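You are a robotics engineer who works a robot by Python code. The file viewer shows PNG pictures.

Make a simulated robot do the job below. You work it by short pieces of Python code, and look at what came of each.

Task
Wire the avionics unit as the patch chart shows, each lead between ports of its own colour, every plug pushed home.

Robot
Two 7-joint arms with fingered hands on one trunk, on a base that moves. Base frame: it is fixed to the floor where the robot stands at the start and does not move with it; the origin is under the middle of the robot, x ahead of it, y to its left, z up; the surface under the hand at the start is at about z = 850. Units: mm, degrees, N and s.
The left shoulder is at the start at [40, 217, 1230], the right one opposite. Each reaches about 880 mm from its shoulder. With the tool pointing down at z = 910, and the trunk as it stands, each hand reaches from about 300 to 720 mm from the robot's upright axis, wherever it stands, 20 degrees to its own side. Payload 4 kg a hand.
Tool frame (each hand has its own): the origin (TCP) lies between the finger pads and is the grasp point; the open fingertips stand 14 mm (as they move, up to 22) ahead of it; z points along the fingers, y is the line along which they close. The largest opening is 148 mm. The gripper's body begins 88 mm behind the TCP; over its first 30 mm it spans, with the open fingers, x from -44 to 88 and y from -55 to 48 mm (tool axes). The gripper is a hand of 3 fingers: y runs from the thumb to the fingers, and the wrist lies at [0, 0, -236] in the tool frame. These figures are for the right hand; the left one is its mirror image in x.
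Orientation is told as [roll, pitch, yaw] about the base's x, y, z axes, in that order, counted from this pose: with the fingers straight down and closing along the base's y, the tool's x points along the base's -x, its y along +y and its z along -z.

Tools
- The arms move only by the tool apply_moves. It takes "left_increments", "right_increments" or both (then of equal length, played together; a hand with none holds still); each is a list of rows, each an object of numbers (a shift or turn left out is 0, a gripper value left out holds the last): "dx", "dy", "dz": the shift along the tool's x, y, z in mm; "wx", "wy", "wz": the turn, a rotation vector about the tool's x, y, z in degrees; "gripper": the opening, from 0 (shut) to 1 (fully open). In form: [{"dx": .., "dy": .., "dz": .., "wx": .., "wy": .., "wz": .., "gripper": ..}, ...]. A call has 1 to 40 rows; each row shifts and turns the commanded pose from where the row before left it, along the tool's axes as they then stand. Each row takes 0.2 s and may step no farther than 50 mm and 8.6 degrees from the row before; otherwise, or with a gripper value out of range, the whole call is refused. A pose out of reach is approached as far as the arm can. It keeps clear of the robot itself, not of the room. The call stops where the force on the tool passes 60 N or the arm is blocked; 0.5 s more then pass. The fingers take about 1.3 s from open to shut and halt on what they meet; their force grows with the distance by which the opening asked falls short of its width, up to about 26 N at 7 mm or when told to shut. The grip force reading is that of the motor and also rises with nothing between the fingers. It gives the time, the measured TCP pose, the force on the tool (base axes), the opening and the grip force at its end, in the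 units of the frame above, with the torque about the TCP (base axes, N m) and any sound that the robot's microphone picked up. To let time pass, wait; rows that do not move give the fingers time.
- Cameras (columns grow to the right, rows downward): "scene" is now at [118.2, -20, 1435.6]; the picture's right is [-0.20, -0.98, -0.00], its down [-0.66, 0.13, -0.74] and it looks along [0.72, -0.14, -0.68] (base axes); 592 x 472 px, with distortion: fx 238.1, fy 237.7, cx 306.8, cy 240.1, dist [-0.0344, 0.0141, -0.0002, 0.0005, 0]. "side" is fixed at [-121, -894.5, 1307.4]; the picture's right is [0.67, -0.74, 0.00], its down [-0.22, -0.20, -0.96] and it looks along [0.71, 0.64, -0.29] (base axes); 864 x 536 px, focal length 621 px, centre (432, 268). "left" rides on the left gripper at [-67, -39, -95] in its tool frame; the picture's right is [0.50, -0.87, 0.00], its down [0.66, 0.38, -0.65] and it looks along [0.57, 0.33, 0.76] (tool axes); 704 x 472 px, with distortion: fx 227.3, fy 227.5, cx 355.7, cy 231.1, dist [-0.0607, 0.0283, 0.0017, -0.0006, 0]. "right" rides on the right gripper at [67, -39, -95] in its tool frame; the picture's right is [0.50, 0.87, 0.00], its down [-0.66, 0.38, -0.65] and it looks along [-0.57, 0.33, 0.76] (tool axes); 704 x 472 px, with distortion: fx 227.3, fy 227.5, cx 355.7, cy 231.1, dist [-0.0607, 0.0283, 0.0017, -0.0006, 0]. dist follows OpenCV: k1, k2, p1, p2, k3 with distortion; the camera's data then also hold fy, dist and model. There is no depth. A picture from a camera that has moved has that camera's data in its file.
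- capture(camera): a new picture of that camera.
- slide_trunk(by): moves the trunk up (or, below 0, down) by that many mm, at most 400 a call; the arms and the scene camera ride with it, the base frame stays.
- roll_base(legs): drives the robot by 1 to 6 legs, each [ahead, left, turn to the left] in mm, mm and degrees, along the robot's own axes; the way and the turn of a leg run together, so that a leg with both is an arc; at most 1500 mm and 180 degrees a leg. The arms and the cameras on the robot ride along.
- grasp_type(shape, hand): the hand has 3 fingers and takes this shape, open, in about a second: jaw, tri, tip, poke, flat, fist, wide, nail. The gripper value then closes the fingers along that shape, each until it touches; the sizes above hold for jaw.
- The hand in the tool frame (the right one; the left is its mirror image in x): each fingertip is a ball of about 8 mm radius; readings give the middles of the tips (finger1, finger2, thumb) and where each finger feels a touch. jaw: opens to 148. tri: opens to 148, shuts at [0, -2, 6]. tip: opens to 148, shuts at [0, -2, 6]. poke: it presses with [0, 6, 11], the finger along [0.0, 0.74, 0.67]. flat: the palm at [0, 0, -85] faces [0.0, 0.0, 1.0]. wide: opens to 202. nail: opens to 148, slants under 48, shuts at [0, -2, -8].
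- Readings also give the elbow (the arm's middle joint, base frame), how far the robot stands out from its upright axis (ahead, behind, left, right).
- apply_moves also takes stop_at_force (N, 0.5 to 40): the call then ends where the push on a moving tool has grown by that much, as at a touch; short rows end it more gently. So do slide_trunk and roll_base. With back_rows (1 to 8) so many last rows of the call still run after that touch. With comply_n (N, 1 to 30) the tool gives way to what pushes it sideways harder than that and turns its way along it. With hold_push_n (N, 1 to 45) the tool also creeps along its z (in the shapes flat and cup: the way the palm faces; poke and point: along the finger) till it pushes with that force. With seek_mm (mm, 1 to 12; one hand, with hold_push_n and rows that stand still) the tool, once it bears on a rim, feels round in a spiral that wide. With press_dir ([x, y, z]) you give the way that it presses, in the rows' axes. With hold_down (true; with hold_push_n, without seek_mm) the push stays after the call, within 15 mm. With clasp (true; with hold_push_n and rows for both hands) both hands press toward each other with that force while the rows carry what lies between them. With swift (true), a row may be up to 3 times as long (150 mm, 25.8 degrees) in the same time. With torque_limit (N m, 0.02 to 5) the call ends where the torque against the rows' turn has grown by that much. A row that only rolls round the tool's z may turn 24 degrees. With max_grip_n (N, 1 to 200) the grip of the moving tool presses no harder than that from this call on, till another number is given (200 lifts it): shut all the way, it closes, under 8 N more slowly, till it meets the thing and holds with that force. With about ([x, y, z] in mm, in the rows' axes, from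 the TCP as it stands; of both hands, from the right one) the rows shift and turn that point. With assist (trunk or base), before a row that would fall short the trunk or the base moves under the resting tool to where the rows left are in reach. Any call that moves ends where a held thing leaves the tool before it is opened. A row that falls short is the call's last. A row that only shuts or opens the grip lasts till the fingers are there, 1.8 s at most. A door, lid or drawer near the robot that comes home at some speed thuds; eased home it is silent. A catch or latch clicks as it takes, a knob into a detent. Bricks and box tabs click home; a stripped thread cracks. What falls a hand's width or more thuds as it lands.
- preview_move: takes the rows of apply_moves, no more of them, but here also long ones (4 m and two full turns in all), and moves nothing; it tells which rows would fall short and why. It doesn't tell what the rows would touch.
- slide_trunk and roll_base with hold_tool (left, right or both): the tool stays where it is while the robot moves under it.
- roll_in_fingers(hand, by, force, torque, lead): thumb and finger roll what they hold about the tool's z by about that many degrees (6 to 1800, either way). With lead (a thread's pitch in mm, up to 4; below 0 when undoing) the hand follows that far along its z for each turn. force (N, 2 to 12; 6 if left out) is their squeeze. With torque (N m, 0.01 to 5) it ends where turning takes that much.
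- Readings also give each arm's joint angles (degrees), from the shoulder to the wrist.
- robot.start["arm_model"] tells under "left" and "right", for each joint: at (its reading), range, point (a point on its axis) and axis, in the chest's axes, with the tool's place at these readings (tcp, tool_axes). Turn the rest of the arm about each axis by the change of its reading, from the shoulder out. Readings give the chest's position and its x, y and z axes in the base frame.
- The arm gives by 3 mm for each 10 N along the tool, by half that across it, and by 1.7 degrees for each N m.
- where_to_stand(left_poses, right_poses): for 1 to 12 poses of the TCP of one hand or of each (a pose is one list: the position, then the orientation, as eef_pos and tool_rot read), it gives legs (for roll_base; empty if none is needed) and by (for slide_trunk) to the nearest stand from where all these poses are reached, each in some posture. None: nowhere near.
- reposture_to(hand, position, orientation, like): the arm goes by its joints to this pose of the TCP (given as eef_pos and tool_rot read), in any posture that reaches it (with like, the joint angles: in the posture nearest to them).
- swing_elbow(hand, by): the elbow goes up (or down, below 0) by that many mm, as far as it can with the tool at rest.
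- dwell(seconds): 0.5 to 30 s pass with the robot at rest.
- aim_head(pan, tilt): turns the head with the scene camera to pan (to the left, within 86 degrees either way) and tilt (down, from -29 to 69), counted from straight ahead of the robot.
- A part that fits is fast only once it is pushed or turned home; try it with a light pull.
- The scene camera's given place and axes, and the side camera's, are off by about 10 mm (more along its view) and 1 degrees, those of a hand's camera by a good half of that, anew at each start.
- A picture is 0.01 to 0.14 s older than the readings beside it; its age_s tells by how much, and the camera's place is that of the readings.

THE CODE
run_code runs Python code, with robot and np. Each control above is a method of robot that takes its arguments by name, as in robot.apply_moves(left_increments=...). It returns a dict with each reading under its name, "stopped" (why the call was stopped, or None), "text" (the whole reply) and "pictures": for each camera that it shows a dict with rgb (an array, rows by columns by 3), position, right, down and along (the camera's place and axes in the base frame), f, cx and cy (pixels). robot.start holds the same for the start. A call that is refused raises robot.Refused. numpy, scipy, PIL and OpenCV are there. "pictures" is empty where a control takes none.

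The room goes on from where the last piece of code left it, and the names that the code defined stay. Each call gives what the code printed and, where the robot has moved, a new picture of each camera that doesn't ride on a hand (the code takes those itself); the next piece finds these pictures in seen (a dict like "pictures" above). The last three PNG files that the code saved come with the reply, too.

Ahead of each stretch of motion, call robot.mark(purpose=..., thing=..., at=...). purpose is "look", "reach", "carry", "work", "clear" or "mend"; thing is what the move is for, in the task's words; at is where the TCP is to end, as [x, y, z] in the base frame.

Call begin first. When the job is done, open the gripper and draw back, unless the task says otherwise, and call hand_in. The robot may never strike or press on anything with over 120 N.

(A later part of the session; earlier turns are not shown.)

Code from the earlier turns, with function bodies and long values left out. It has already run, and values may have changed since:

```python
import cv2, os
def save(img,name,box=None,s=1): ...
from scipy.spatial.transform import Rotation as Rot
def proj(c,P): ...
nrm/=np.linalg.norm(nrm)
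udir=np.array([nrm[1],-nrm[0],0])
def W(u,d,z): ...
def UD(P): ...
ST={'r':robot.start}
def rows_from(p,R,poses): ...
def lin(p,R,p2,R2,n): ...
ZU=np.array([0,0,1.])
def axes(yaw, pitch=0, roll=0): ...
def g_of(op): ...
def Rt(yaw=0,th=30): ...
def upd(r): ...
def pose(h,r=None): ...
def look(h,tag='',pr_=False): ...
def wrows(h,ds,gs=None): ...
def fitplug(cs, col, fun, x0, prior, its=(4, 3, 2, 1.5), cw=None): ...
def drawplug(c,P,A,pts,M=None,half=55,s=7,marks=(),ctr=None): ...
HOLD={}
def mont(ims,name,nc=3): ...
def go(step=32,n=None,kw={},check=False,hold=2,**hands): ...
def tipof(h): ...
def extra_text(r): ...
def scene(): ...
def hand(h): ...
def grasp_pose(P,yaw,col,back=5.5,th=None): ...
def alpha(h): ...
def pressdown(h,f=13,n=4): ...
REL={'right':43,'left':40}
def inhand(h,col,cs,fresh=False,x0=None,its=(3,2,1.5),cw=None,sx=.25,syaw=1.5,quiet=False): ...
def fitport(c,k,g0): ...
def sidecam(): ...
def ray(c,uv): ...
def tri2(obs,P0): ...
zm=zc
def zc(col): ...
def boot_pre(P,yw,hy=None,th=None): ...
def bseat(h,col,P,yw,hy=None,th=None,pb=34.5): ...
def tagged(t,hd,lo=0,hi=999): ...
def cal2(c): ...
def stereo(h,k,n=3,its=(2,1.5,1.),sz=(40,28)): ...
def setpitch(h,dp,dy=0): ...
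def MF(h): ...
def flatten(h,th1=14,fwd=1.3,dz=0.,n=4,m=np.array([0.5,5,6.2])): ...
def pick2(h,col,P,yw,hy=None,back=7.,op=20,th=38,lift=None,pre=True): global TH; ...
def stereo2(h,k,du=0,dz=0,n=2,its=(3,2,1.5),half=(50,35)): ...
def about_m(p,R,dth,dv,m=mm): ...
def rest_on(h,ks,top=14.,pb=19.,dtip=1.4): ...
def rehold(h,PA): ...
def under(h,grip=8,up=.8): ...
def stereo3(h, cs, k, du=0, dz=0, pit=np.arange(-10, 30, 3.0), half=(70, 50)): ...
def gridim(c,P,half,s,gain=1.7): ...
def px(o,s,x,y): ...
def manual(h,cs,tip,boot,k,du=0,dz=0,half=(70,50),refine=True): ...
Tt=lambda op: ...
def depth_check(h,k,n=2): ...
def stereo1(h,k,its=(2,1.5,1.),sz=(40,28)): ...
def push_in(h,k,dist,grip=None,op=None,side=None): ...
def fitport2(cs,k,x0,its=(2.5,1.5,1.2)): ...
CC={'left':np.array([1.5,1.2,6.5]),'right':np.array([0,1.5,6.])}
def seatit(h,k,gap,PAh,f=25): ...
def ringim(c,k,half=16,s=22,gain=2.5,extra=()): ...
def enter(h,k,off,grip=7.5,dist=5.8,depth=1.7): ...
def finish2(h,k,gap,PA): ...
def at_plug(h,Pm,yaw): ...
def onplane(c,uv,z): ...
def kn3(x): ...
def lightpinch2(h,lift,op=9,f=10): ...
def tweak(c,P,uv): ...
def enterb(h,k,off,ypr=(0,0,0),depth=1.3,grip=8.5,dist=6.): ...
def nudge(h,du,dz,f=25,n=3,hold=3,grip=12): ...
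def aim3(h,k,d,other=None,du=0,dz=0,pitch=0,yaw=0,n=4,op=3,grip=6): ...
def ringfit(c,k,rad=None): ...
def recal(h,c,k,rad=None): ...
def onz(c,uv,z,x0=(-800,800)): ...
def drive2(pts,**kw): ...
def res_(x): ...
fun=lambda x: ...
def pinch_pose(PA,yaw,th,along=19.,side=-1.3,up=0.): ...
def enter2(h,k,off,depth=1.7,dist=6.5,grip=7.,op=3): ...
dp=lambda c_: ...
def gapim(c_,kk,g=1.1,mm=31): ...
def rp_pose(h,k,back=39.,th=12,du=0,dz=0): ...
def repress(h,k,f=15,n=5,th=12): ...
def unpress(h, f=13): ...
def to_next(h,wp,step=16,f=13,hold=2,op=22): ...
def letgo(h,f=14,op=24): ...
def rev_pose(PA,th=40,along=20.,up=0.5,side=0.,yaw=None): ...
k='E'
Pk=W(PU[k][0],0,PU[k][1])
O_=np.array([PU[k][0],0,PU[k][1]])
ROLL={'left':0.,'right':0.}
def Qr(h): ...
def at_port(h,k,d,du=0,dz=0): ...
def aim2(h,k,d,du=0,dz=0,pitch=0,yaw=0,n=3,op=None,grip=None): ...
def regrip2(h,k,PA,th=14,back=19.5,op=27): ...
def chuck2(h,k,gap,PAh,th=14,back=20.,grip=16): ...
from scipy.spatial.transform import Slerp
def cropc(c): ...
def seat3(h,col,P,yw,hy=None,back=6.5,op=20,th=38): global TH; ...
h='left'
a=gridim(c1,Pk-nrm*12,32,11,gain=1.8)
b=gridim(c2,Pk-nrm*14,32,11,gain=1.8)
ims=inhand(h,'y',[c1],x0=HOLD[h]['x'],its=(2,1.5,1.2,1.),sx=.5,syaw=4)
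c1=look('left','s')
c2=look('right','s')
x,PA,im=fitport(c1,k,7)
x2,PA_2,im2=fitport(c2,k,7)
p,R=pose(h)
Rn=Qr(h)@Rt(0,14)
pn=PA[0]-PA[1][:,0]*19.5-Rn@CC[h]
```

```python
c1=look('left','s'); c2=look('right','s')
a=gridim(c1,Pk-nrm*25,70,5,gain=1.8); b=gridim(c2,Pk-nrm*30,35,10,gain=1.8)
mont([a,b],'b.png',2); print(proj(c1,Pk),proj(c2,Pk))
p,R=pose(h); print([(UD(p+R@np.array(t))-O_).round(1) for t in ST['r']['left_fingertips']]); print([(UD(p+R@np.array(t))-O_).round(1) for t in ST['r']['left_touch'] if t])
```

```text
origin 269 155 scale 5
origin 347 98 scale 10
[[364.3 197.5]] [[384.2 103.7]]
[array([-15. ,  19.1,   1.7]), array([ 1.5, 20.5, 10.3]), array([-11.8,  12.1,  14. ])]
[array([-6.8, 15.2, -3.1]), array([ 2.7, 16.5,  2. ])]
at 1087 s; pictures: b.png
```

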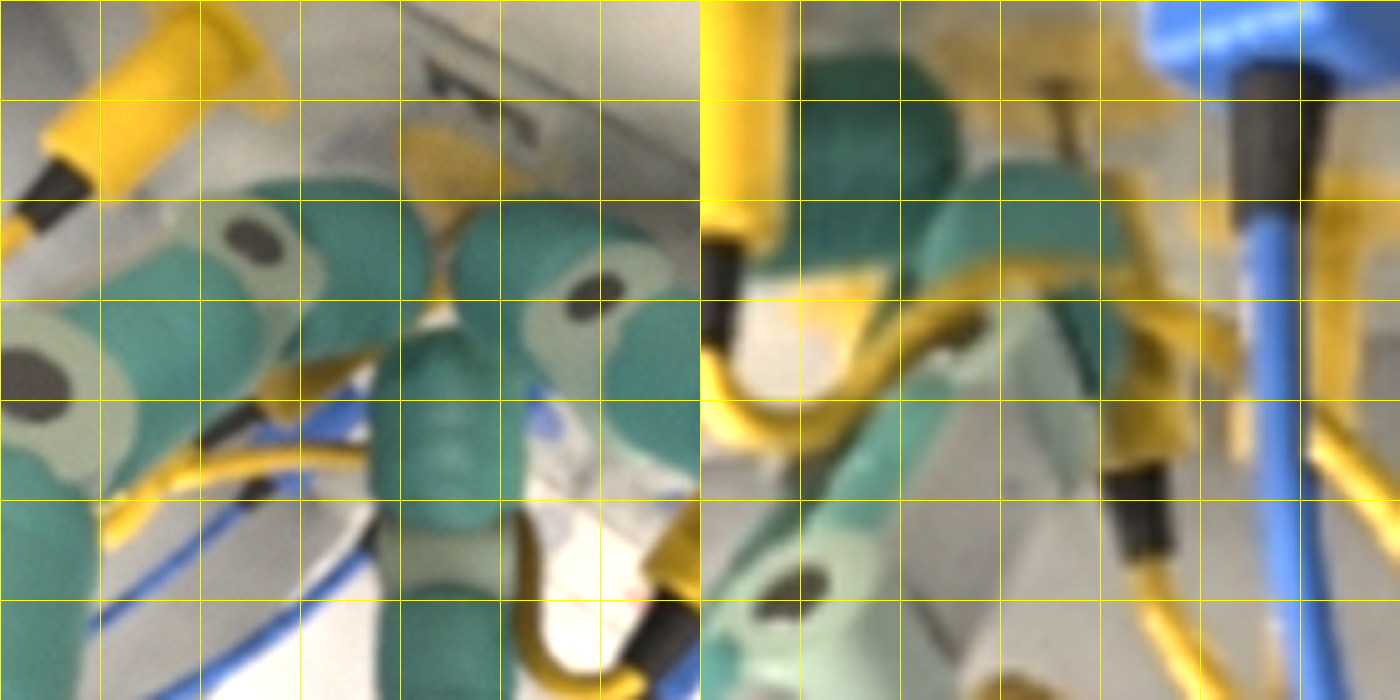

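```python
c2t=tweak(c2,Pk,px((347,98),10,355,90))
q1,e1=tri2([(c1,px((269,155),5,199,442)),(c2t,px((347,98),10,448,557))],Pk-nrm*40)
q2,e2=tri2([(c1,px((269,155),5,260,405)),(c2t,px((347,98),10,434,464))],Pk-nrm*30)
print(UD(q1)-O_,e1,UD(q2)-O_,e2,np.linalg.norm(q1-Pk),np.linalg.norm(q2-Pk))
a=(Pk-q1)/np.linalg.norm(Pk-q1); pit=np.degrees(np.arcsin(a[2])); yw=np.degrees(np.arctan2(-a@udir,a@nrm)); print(yw,pit)
x0=np.r_[q1+a*50,yw,pit]
mont([drawplug(c_,*fun(x0),half=hf,s=s,marks=[Pk]) for c_,hf,s in((c1,70,5),(c2t,35,10))],'a.png',2); print(UD(x0[:3])-O_)
```

```text
[  6.3  44.9 -11.4] [-0.4  0.3 -0.1 -0.8] [ 6.1 36.3 -8.3] [-0.2  0.2 -0.1 -0.4] 46.7533829335385 37.712692619823905
7.940626631329772 14.110494784734785
[-0.4 -3.1  0.8]
at 1087 s; pictures: a.png
```

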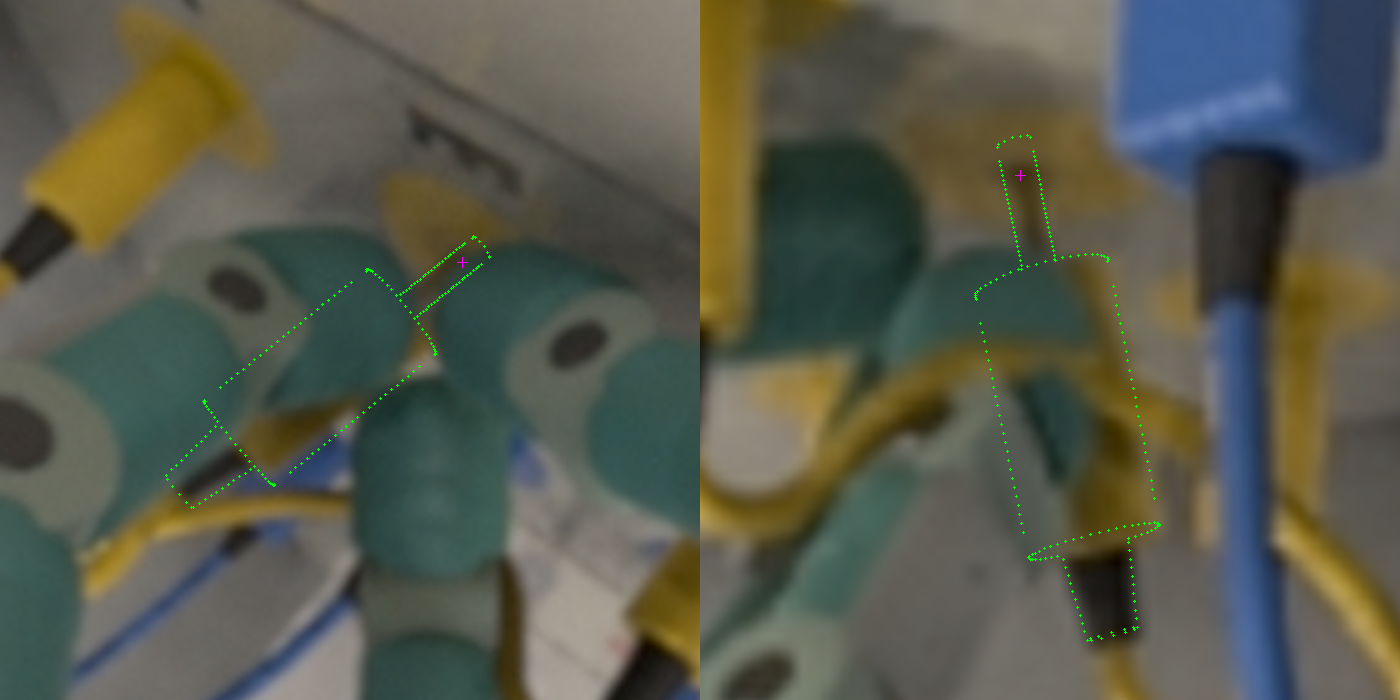

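```python
def tipsof(op):
    s=op/148.; return np.array([[-(7+64*s),4+37*s,6],[7+64*s,4+37*s,6],[0,-8-74*s,6.]])
bias=CC['left']-np.array([0,0,6.])
a_pl=a.copy(); p0,R0=pose(h); cc0=p0+R0@CC[h]
Rn=Qr(h)@Rt(0,13); ccn=Pk-a_pl*29.8+ZU*.5
ang=np.degrees(Rot.from_matrix(R0.T@Rn).magnitude()); print(ang,UD(cc0)-O_,UD(ccn)-O_)
sl=Slerp([0,1],Rot.from_matrix([R0,Rn])); dl=ccn-cc0; dd=nrm*(dl@nrm); dlat=dl-dd
steps=[(0.03,.15,-.06,16),(.26,.6,.08,25),(.51,.9,.45,29),(.76,1,.85,29),(1,1,1,29)]
PS=[]
for fr,fd,fl,op in steps:
    R_=sl(fr).as_matrix(); p_=cc0+dd*fd+dlat*fl-R_@CC[h]; PS.append((p_,R_,g_of(op)))
    T=[p_+R_@(t+bias) for t in tipsof(op)]
    print(op,[(UD(t)-O_).round(0).tolist() for t in T],'clear of plug',[round(np.linalg.norm(np.cross(t-Pk,a_pl))-15,1) for t in T])
print([round(np.linalg.norm([r_['wx'],r_['wy'],r_['wz']]),1) for r_ in rows_from(p0,R0,PS)])
```

```text
32.78620223009888 [-6.3 17.7  9. ] [ 4.  28.6 -6.8]
16 [[-15.0, 25.0, -3.0], [8.0, 25.0, 13.0], [-13.0, 8.0, 19.0]] clear of plug [np.float64(3.6), np.float64(4.6), np.float64(9.8)]
25 [[-15.0, 30.0, -9.0], [14.0, 31.0, 11.0], [-15.0, 12.0, 21.0]] clear of plug [np.float64(4.6), np.float64(6.0), np.float64(13.1)]
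29 [[-12.0, 33.0, -17.0], [20.0, 33.0, 5.0], [-13.0, 17.0, 18.0]] clear of plug [np.float64(4.0), np.float64(5.3), np.float64(10.9)]
29 [[-8.0, 33.0, -24.0], [24.0, 33.0, -2.0], [-10.0, 21.0, 13.0]] clear of plug [np.float64(4.9), np.float64(5.9), np.float64(6.1)]
29 [[-6.0, 31.0, -27.0], [26.0, 31.0, -5.0], [-9.0, 24.0, 11.0]] clear of plug [np.float64(6.3), np.float64(7.1), np.float64(5.1)]
[np.float64(1.0), np.float64(7.5), np.float64(8.2), np.float64(8.2), np.float64(7.9)]
at 1087 s; pictures: none, as the robot has not moved
```

```python
steps=[(0.03,.25,-.06,15),(.26,.7,.08,25),(.51,.95,.45,28),(.76,1,.85,28),(1,1,1,26)]
PS=[]
for fr,fd,fl,op in steps:
    R_=sl(fr).as_matrix(); PS.append((cc0+dd*fd+dlat*fl-R_@CC[h],R_,g_of(op)))
PS+=[PS[-1][:2]+(0.,),PS[-1][:2],PS[-1][:2]]
robot.mark(purpose='mend',thing='yellow plug in COMPUTER E',at=list(PS[-1][0]))
r=upd(robot.apply_moves(left_increments=rows_from(p0,R0,PS),max_grip_n=9)); hand(h); print(MF(h),extra_text(r))
```

```text
tips [[-4.4, 3.6, 7.6], [5.5, 4.5, 7.5], [-0.2, -4.8, 7.7]] touch None gf 9.6 F [-0.3, -1.0, 1.1] 
[ 0.2  0.2 -0. ] []
at 1091 s; pictures: scene, side
```

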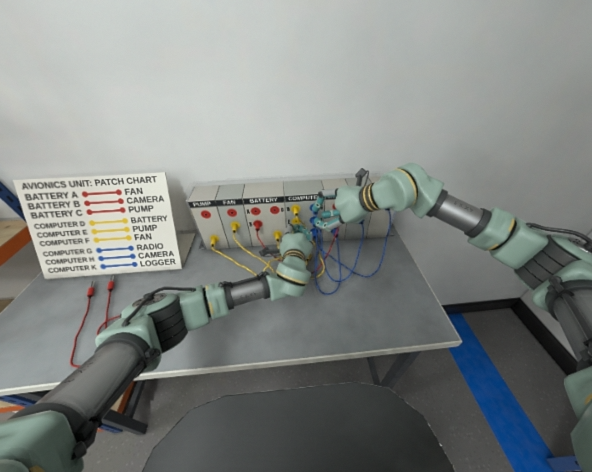

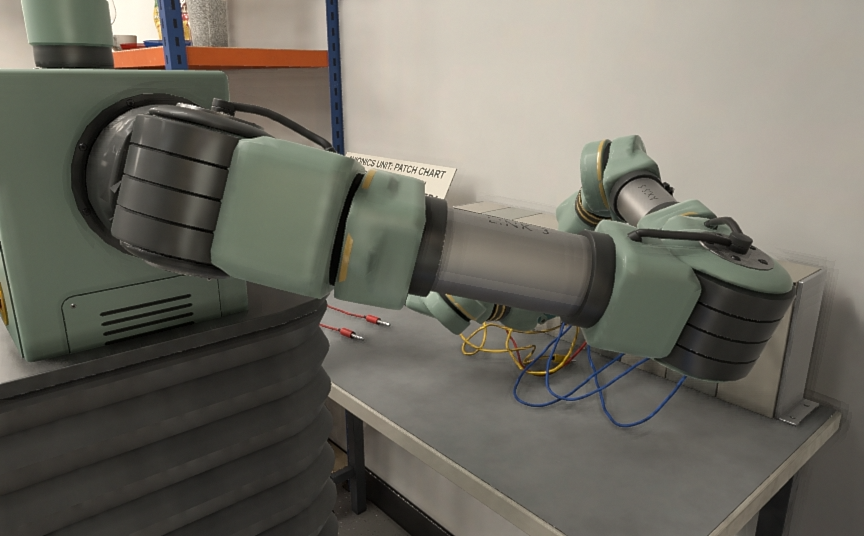

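```python
c1=look('left','s'); c2=look('right','s')
a=gridim(c1,Pk-nrm*25,70,5,gain=1.5); b=gridim(c2,Pk-nrm*30,50,7,gain=1.5)
mont([a,b],'b.png',2); print(proj(c1,Pk),proj(c2,Pk))
```

```text
origin 302 139 scale 5
origin 330 85 scale 7
[[378.3 184.7]] [[381.6 105.9]]
at 1095 s; pictures: b.png
```

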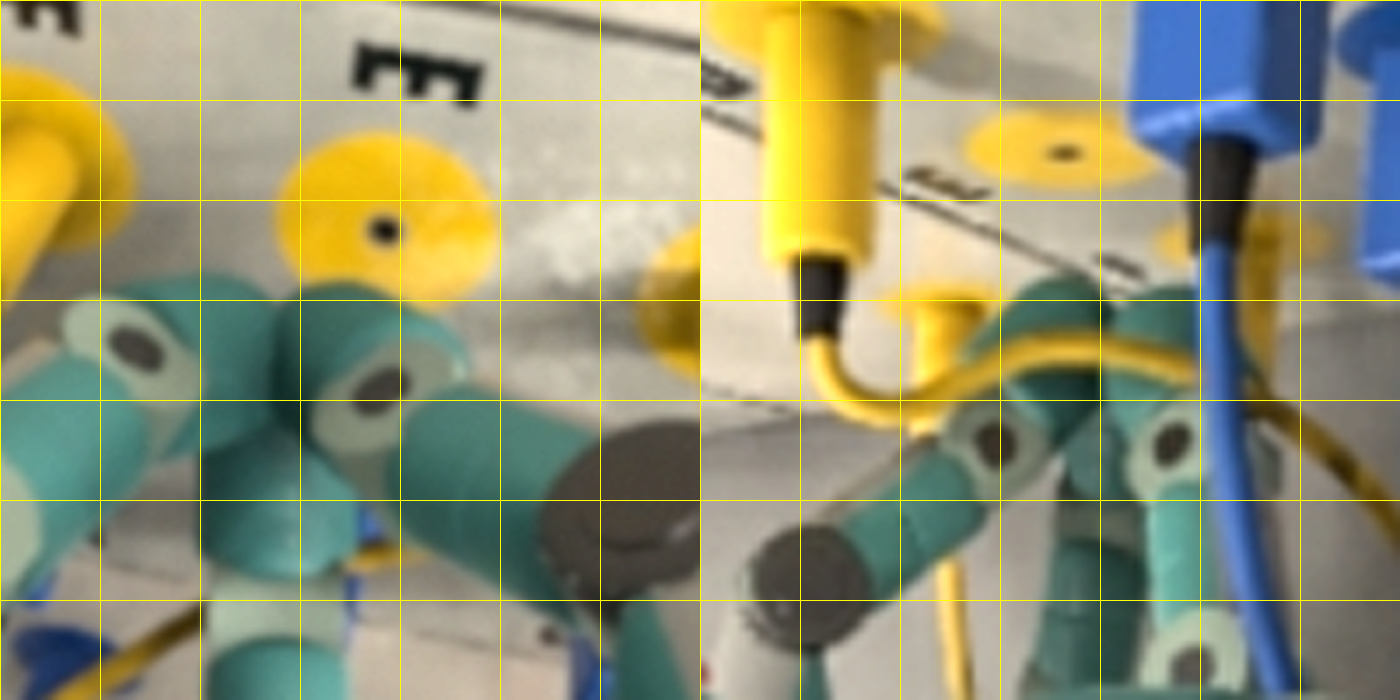

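```python
cs=scene(); sd=sidecam()
save(c1['rgb'],'l.png',s=2); save(c2['rgb'],'r.png',s=2)
mont([zm(cs,W(250,90,870),60,6,gain=1.5),zm(sd,W(250,90,870),90,4,gain=1.5)],'a.png',2)
```

```text
origin 229 197 scale 6
origin 439 252 scale 4
at 1098 s; pictures: l.png, r.png, a.png
```

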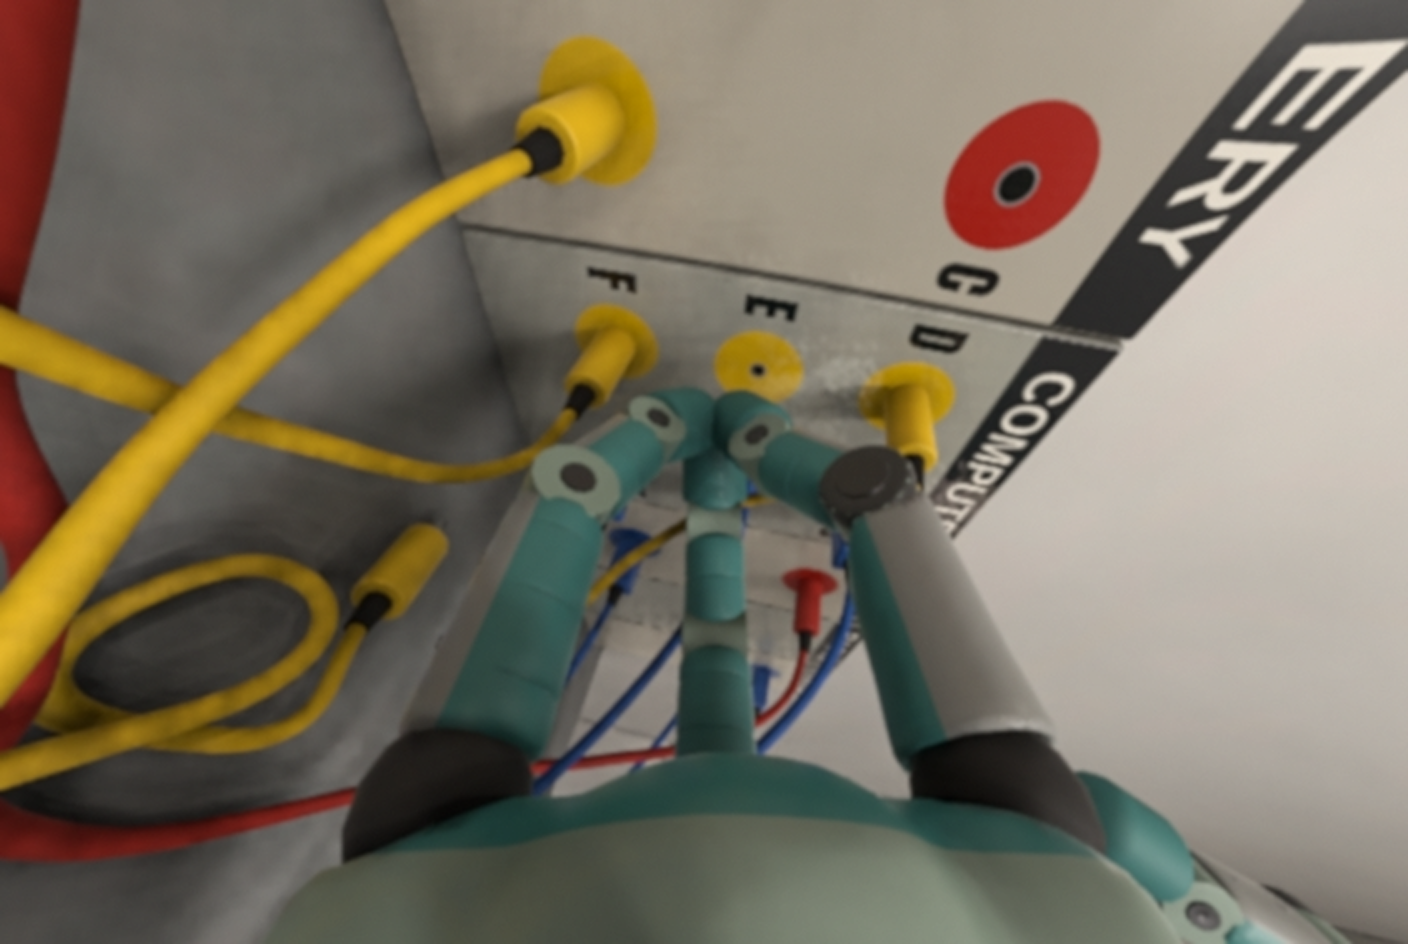

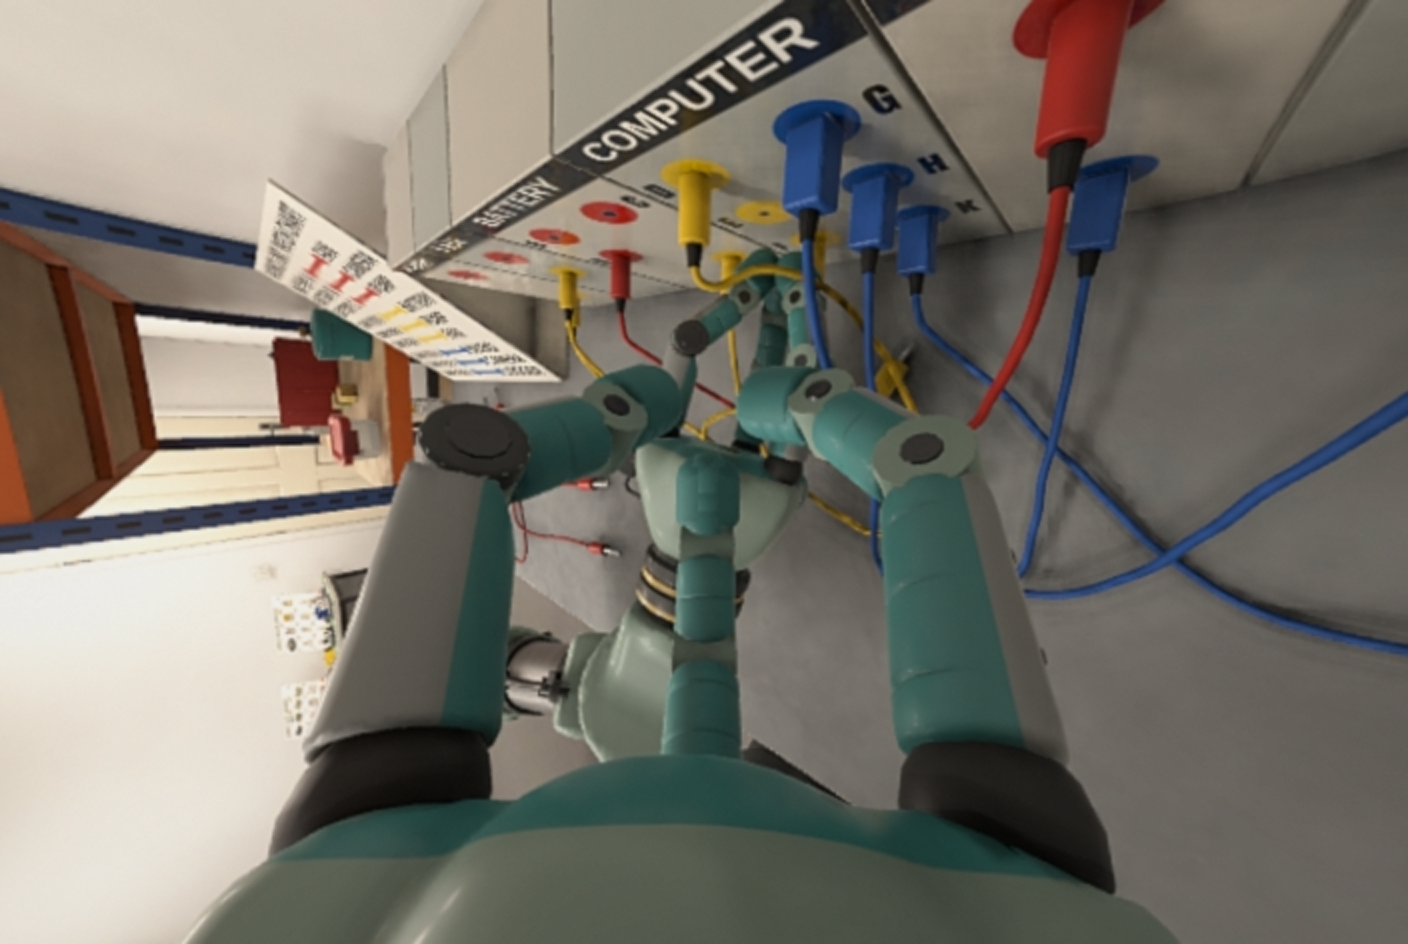

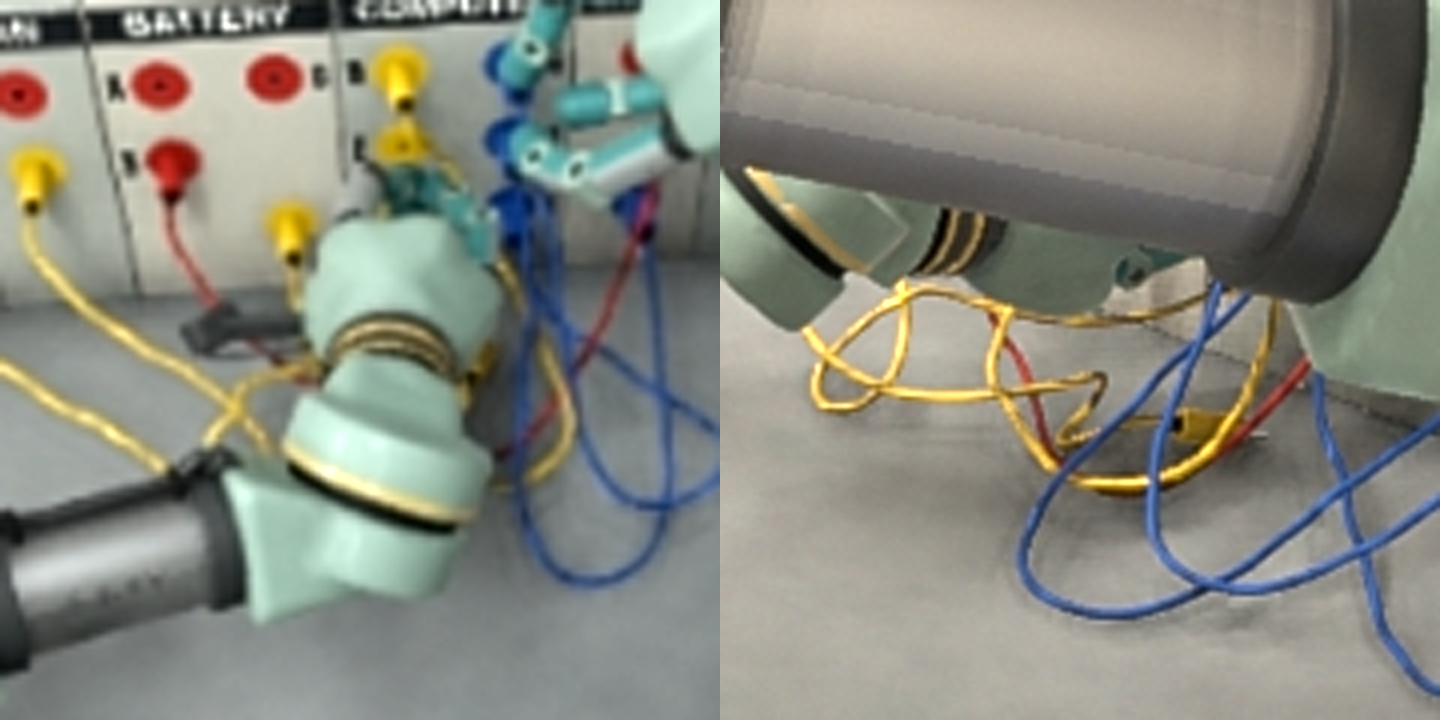

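```python
c1=look('left','s'); c2=look('right','s'); sd=sidecam(); sd['hand']='side'
qb,e=tri2([(c1,[358/2,625/2]),(sd,px((439,252),4,1160-720,420))],W(290,90,860)); print('boot',UD(qb),e)
qt,e=tri2([(c2,[912/2,348/2]),(sd,px((439,252),4,1266-720,436))],W(310,60,856)); print('tip',UD(qt),e)
a=(qt-qb)/np.linalg.norm(qt-qb); pit=np.degrees(np.arcsin(a[2])); yw=np.degrees(np.arctan2(-a@udir,a@nrm)); print(np.linalg.norm(qt-qb),yw,pit)
x0=np.r_[qt,yw,pit]
x,M,f=fitplug([c1,c2,sd],'y',fun,x0,lambda x:np.r_[(x[:3]-x0[:3])/5,(x[3:]-x0[3:])/10],(4,3,2,1.5),cw=[1,.5,.4]); print(UD(x[:3]),x[3:])
mont([drawplug(c_,*fun(x),m,half=hf,s=s) for c_,m,hf,s in zip((c1,c2,sd),M,(50,31,31),(5,8,8))],'a.png',3)
mid=x[:3]-axes(x[3],x[4])[:,0]*26.9; print('mid',UD(mid))
```

```text
boot [300.2 101.2 864.8] [-0.   0.   0.1 -0.1]
tip [324.1  61.4 853.3] [-0.2  0.1  0.3  0.1]
47.8461126314842 -31.03079718432627 -13.869862001540993
[321.9  57.3 851.3] [-24.5 -14. ]
mid [311.   81.1 857.9]
at 1103 s; pictures: a.png
```

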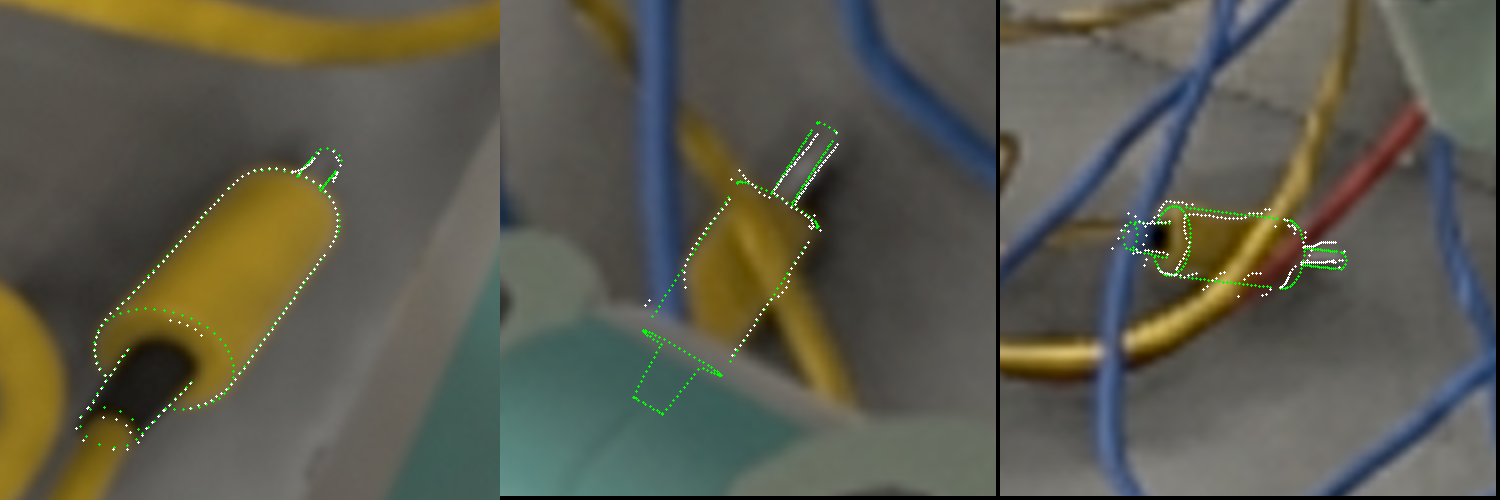

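```python
xE=x.copy()
def polyray(c,pts): return [ray(c,p) for p in pts]
S=lambda X,Y:px((439,252),4,X-720,Y)
for nm,p1,p2 in [('loop top',(332,610),(1100,378)),('loop bottom',(60,715),(1062,440)),('after boot',(290,728),(1110,424))]:
    q,e=tri2([(c1,[p1[0]/2,p1[1]/2]),(sd,S(*p2))],W(280,100,860)); print(nm,UD(q),e)
# overlay the planned pick pose's finger skeleton
def skel(op):
    T=tipsof(op); out=[]
    for t,dv in zip(T,[np.array([-.866,.5,0]),np.array([.866,.5,0]),np.array([0,-1.,0])]):
        out.append(np.array([t,t+dv*14+[0,0,-13],t+dv*29+[0,0,-41],dv*42+[0,0,-88]]))
    return out
def skelim(c,p,R,op,box,s):
    im=cv2.resize(c['rgb'][box[1]:box[3],box[0]:box[2]],None,fx=s,fy=s,interpolation=cv2.INTER_CUBIC).copy()
    for K,col in zip(skel(op),[(255,0,255),(0,255,255),(255,255,255)]):
        uv=((proj(c,p+K@R.T)-box[:2]+.5)*s).astype(int)
        for i in range(3): cv2.line(im,tuple(map(int,uv[i])),tuple(map(int,uv[i+1])),col,2)
    return im
Pm=mid.copy(); pg,Rg=grasp_pose(Pm,-24,'y',6,36)
print([UD(pg+Rg@v).round(0) for K in skel(20) for v in K])
mont([skelim(c1,pg,Rg,20,[0,120,350,470],2),skelim(sd,pg,Rg,20,[439,252,619,432],4)],'a.png',2)
```

```text
loop top [273.9 105.5 877.4] [-0.3  0.   1.2 -1.1]
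loop bottom [272.  128.2 854.1] [-0.   0.   0.1 -0. ]
after boot [295.4 123.7 870.1] [-0.3  0.   1.5 -1.1]
[array([294.,  81., 857.]), array([277.,  89., 859.]), array([254., 109., 869.]), array([241., 148., 902.]), array([323.,  93., 857.]), array([328., 112., 859.]), array([329., 142., 869.]), array([308., 178., 902.]), array([315.,  73., 879.]), array([314.,  75., 898.]), array([308.,  87., 926.]), array([290., 129., 953.])]
at 1103 s; pictures: a.png
```

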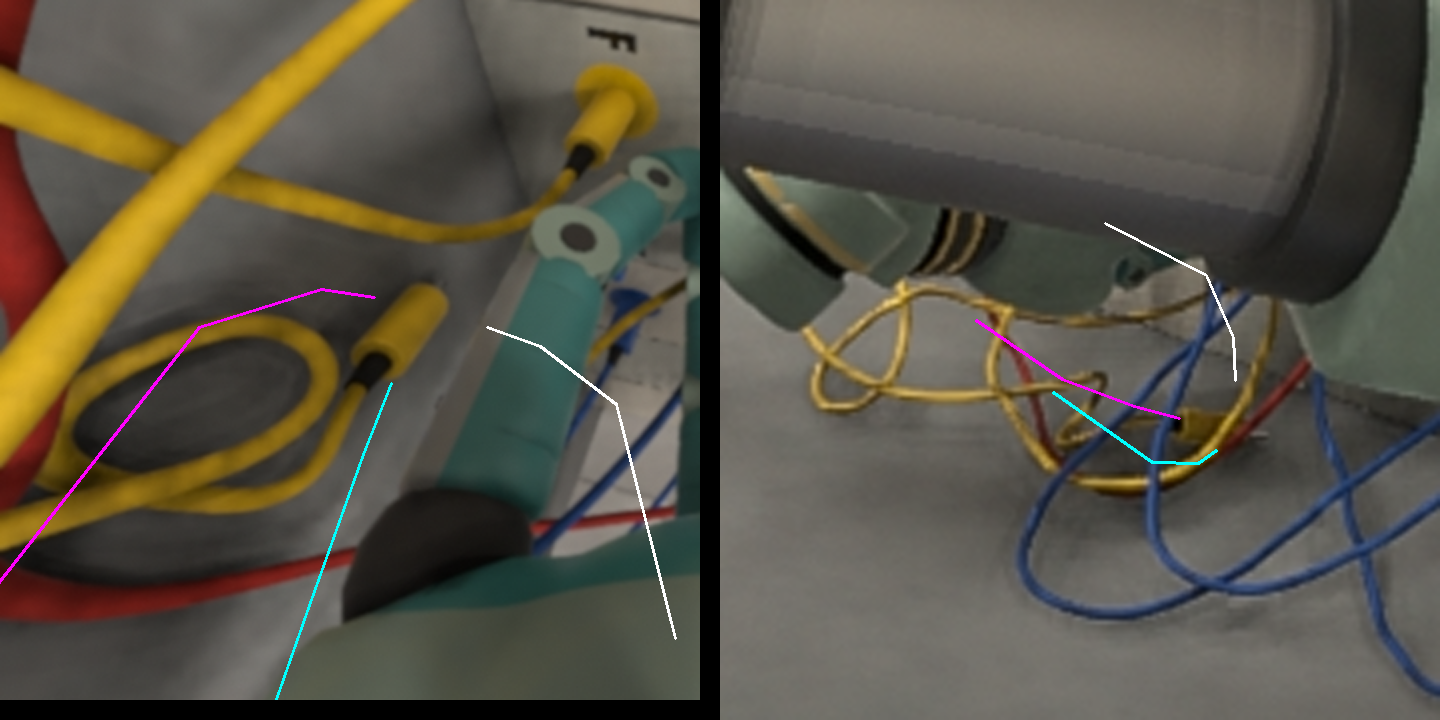

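```python
ROLL['left']=-35.
pg,Rg=grasp_pose(Pm,-29,'y',6,36); G_=Pm-axes(-24.5)[:,0]*6; pg[:2]=(G_-Rg@np.array([0,8,6.]))[:2]
p0,R0=pose(h); sl=Slerp([0,1],Rot.from_matrix([R0,Rg])); ppre=pg+ZU*25-axes(-29)[:,0]*8
print(UD(p0),UD(ppre))
robot.mark(purpose='mend',thing='yellow plug for COMPUTER E',at=list(pg))
r=go(22,kw=dict(stop_at_force=9,max_grip_n=12),left=dict(wp=[(W(290,66,930),sl(.5).as_matrix()),(ppre,Rg)],op=20,when=(.55,1))); hand(h); print(extra_text(r))
c1=look('left','s'); c2=look('right','s'); sd=sidecam(); sd['hand']='side'
x0=xE.copy()
x,M,f=fitplug([c1,sd],'y',fun,x0,lambda x:np.r_[(x[:3]-x0[:3])/3,(x[3:]-x0[3:])/6],(4,3,2,1.5),cw=[1,.3]); print(UD(x[:3]),x[3:])
mont([drawplug(c_,*fun(x),m,half=hf,s=s) for c_,m,hf,s in zip((c1,sd),M,(50,62),(5,4))],'a.png',3); save(c1['rgb'],'l.png',s=2)
```

```text
[277.9  38.9 941.5] [304.6  93.7 892.6]
 tips [[-15.8, 9.2, 6.6], [15.1, 8.8, 4.7], [0.4, -17.9, 6.0]] touch None gf 0.0 F [0.2, 0.0, 0.0] 
[]
[322.2  57.7 852. ] [-23.5 -14.9]
at 1109 s; pictures: scene, side, a.png, l.png
```

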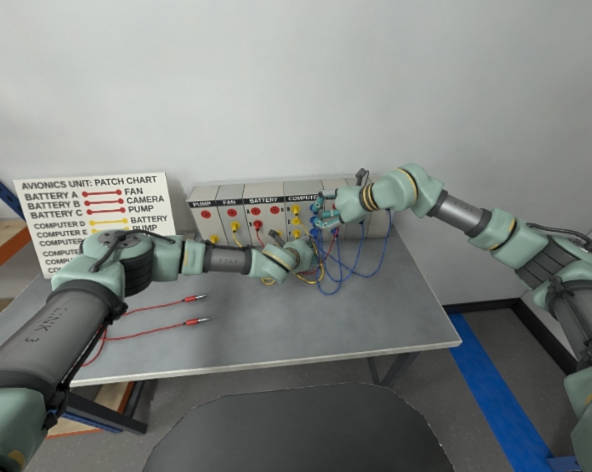

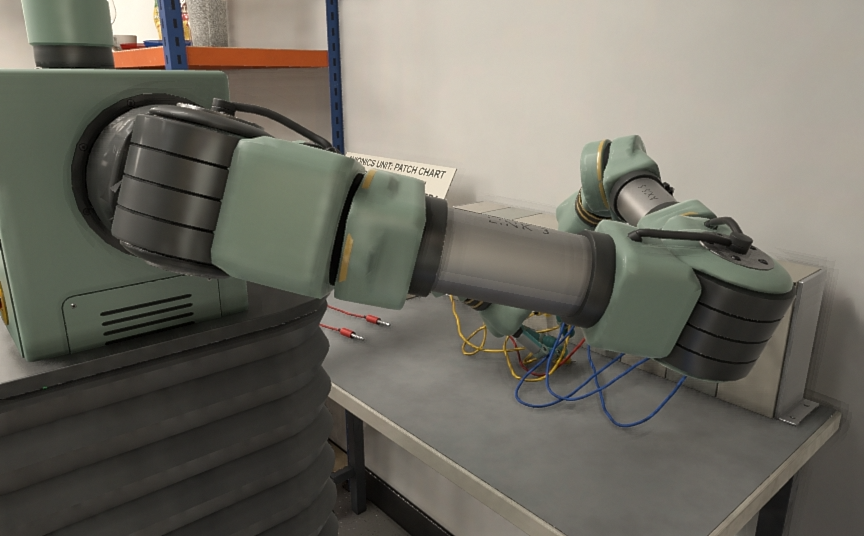

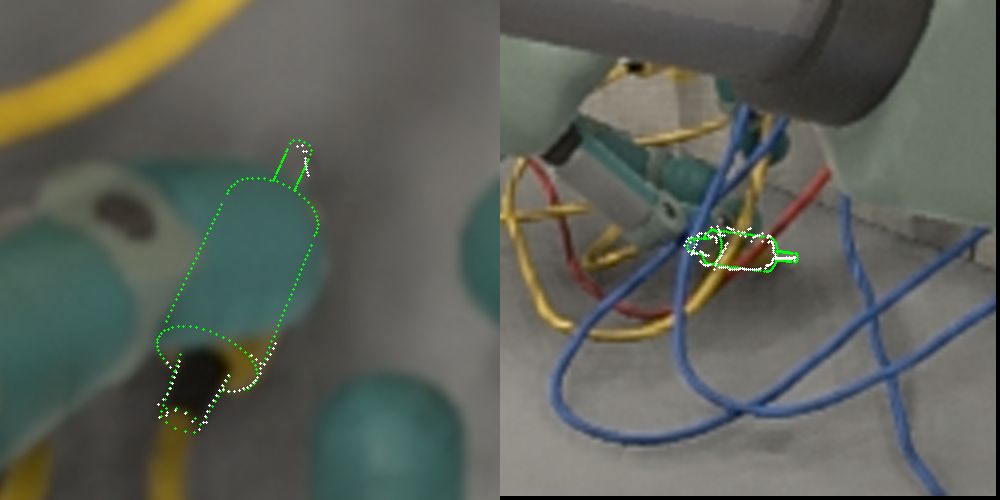

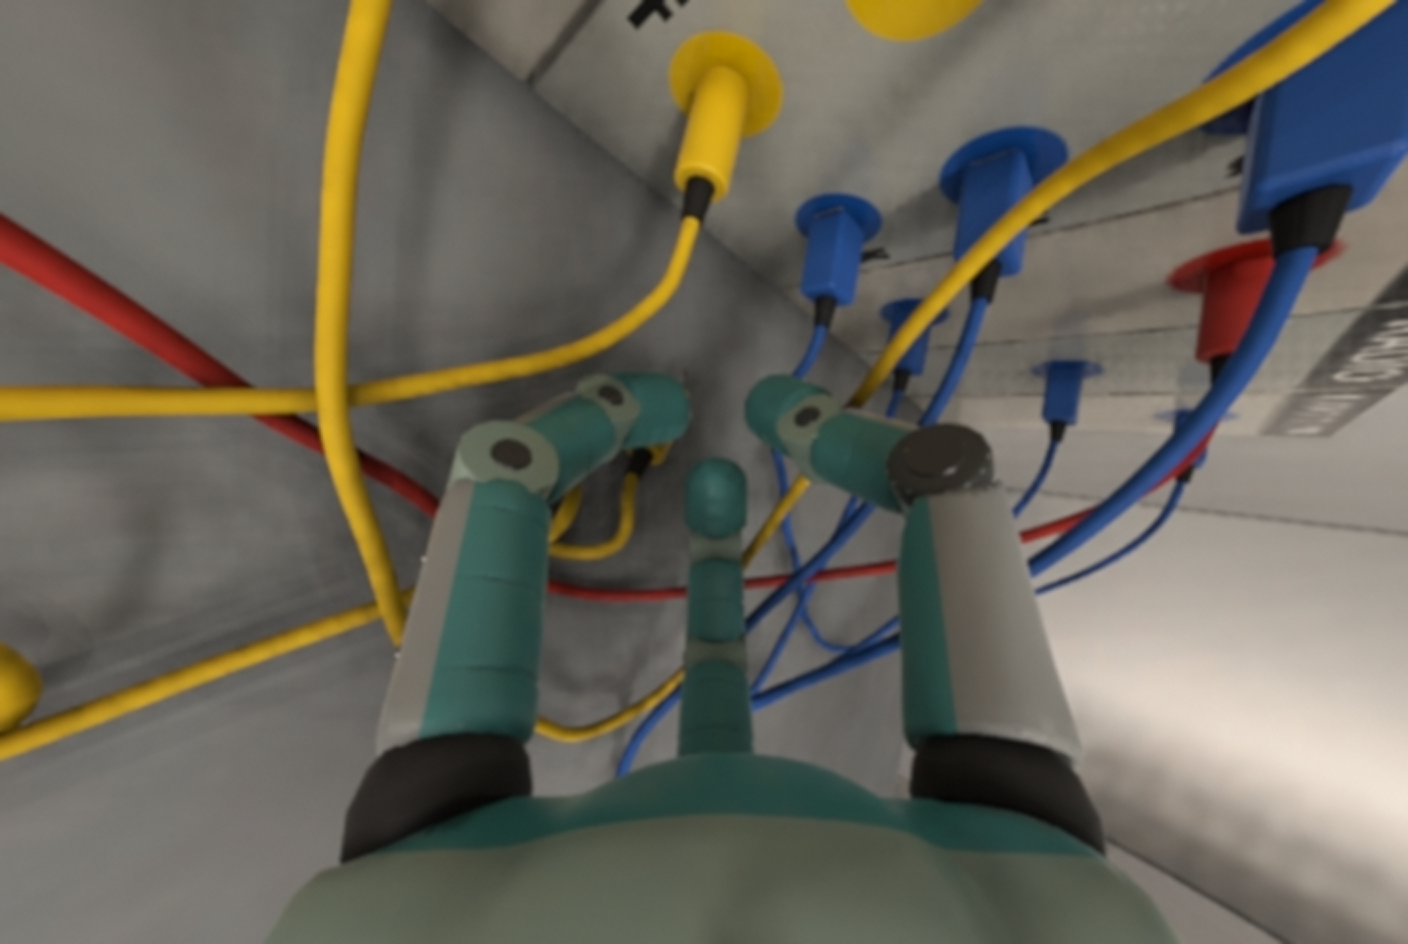

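```python
xE=x.copy(); Pm=x[:3]-axes(x[3],x[4])[:,0]*26.9
TH=36; REL[h]=36
pg,Rg=grasp_pose(Pm,-28,'y',6,36); G_=Pm-axes(-24)[:,0]*5.8; pg[:2]=(G_-Rg@np.array([0,8,6.]))[:2]
p0,R0=pose(h); ps=lin(p0,R0,pg+ZU*12,Rg,2)+[(pg+ZU*6,Rg),(pg+ZU*2,Rg),(pg+ZU*.5,Rg),(pg+ZU*.5,Rg)]
r=upd(robot.apply_moves(left_increments=rows_from(p0,R0,ps),max_grip_n=2)); hand(h); print(extra_text(r))
c1=look('left','seat'); sd=sidecam(); sd['hand']='side'; x0=xE.copy()
def funz(x): return fun(x)
zlow=lambda x:min(x[2]-1.75, (x[:3]-axes(x[3],x[4])[:,0]*13.5)[2]-7*np.cos(np.radians(x[4])))
x,M,f=fitplug([c1],'y',fun,x0,lambda x:np.r_[(x[:2]-x0[:2])/3,(zlow(x)-848.6)/.3,(x[3:]-x0[3:])/6],(4,3,2,1.5)); print(UD(x[:3]),x[3:])
p,R=pose(h); P,A,_=fun(x); print('pinch from plug front',A.T@(p+R@[0,8,6.]-P),'z',p[2]-pg[2])
mont([drawplug(c1,*fun(x),M[0],half=50,s=6),zm(sd,Pm,50,6)],'a.png',3)
```

```text
tips [[-15.3, 8.2, 6.6], [14.9, 8.4, 6.1], [0.4, -17.9, 6.0]] touch [[-18.8, 15.2, 10.4], [18.4, 14.9, 11.0], None] gf 0.0 F [-1.0, -0.5, 3.6] 
[]
[323.2  60.2 852.2] [-27.4 -13.7]
pinch from plug front [-19.3   0.2  -0.9] z 1.553048932978868
origin 511 308 scale 6
at 1110 s; pictures: scene, side, a.png
```

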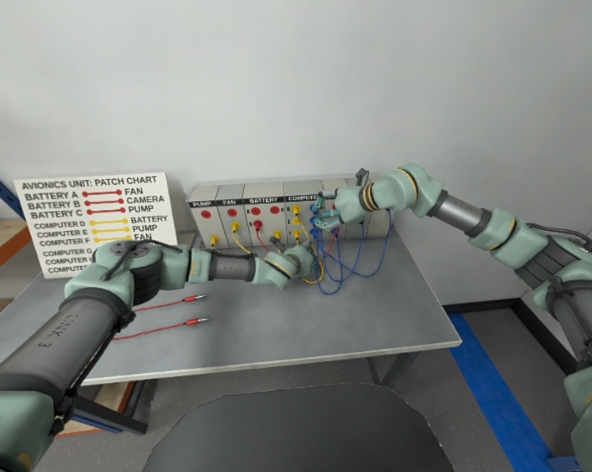

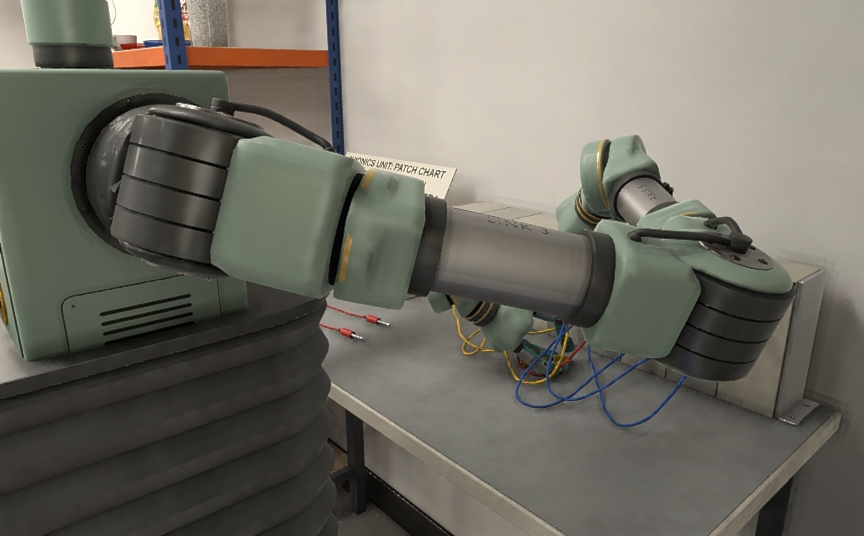

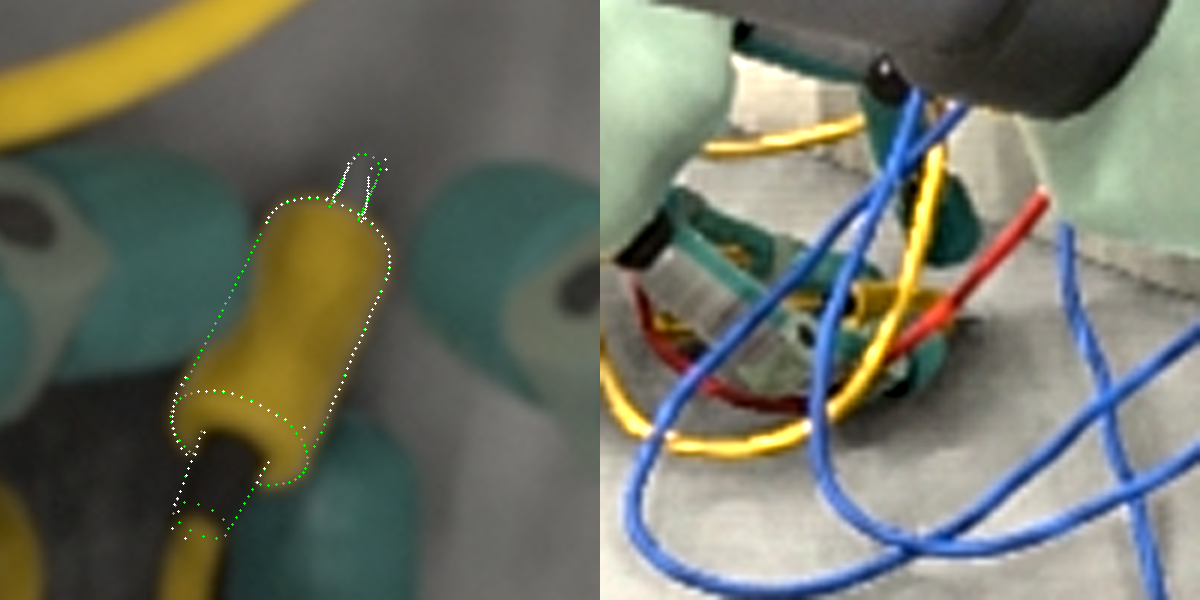

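```python
xE=x.copy()
pressdown(h,11,4)
r=upd(robot.apply_moves(**{h+'_increments':wrows(h,[-ZU*.4,0*ZU,0*ZU],[g_of(9),None,None])},max_grip_n=2.4)); hand(h)
c1=look('left','closed'); x0=xE.copy()
x,M,f=fitplug([c1],'y',fun,x0,lambda x:np.r_[(x[:2]-x0[:2])/3,(zlow(x)-848.6)/.3,(x[3:]-x0[3:])/6],(4,3,2,1.5)); print(UD(x[:3]),x[3:])
p,R=pose(h); P,A,_=fun(x); HOLD[h]=dict(col='y'); rehold(h,(P,A)); print(HOLD[h]['x']); alpha(h)
mont([drawplug(c1,*fun(x),M[0],half=50,s=6)],'a.png',3)
```

```text
tips [[-15.1, 7.5, 5.2], [15.3, 6.6, 4.3], [0.4, -17.9, 6.0]] touch [[-18.1, 14.5, 9.3], [18.8, 13.9, 12.1], None] gf 0.0 F [0.1, -0.2, 9.6] 
 tips [[-13.8, 3.5, 5.1], [12.8, 3.3, 5.7], [0.1, -13.3, 5.4]] touch [[-11.7, 7.2, 6.8], [10.9, 6.5, 6.6], [-0.1, -7.7, 7.5]] gf 2.2 F [-0.9, 1.3, 5.6] 
[322.9  58.7 852.4] [-26.9 -13.2]
[ -0.1  -3.6  21.4   1.  -13.2  -0.1]
 tips from plug front (along, side, up) [-17.5   0.7  -0.4] thumb [-11.1  -0.1  15. ] gap 26.6
at 1113 s; pictures: scene, side, a.png
```

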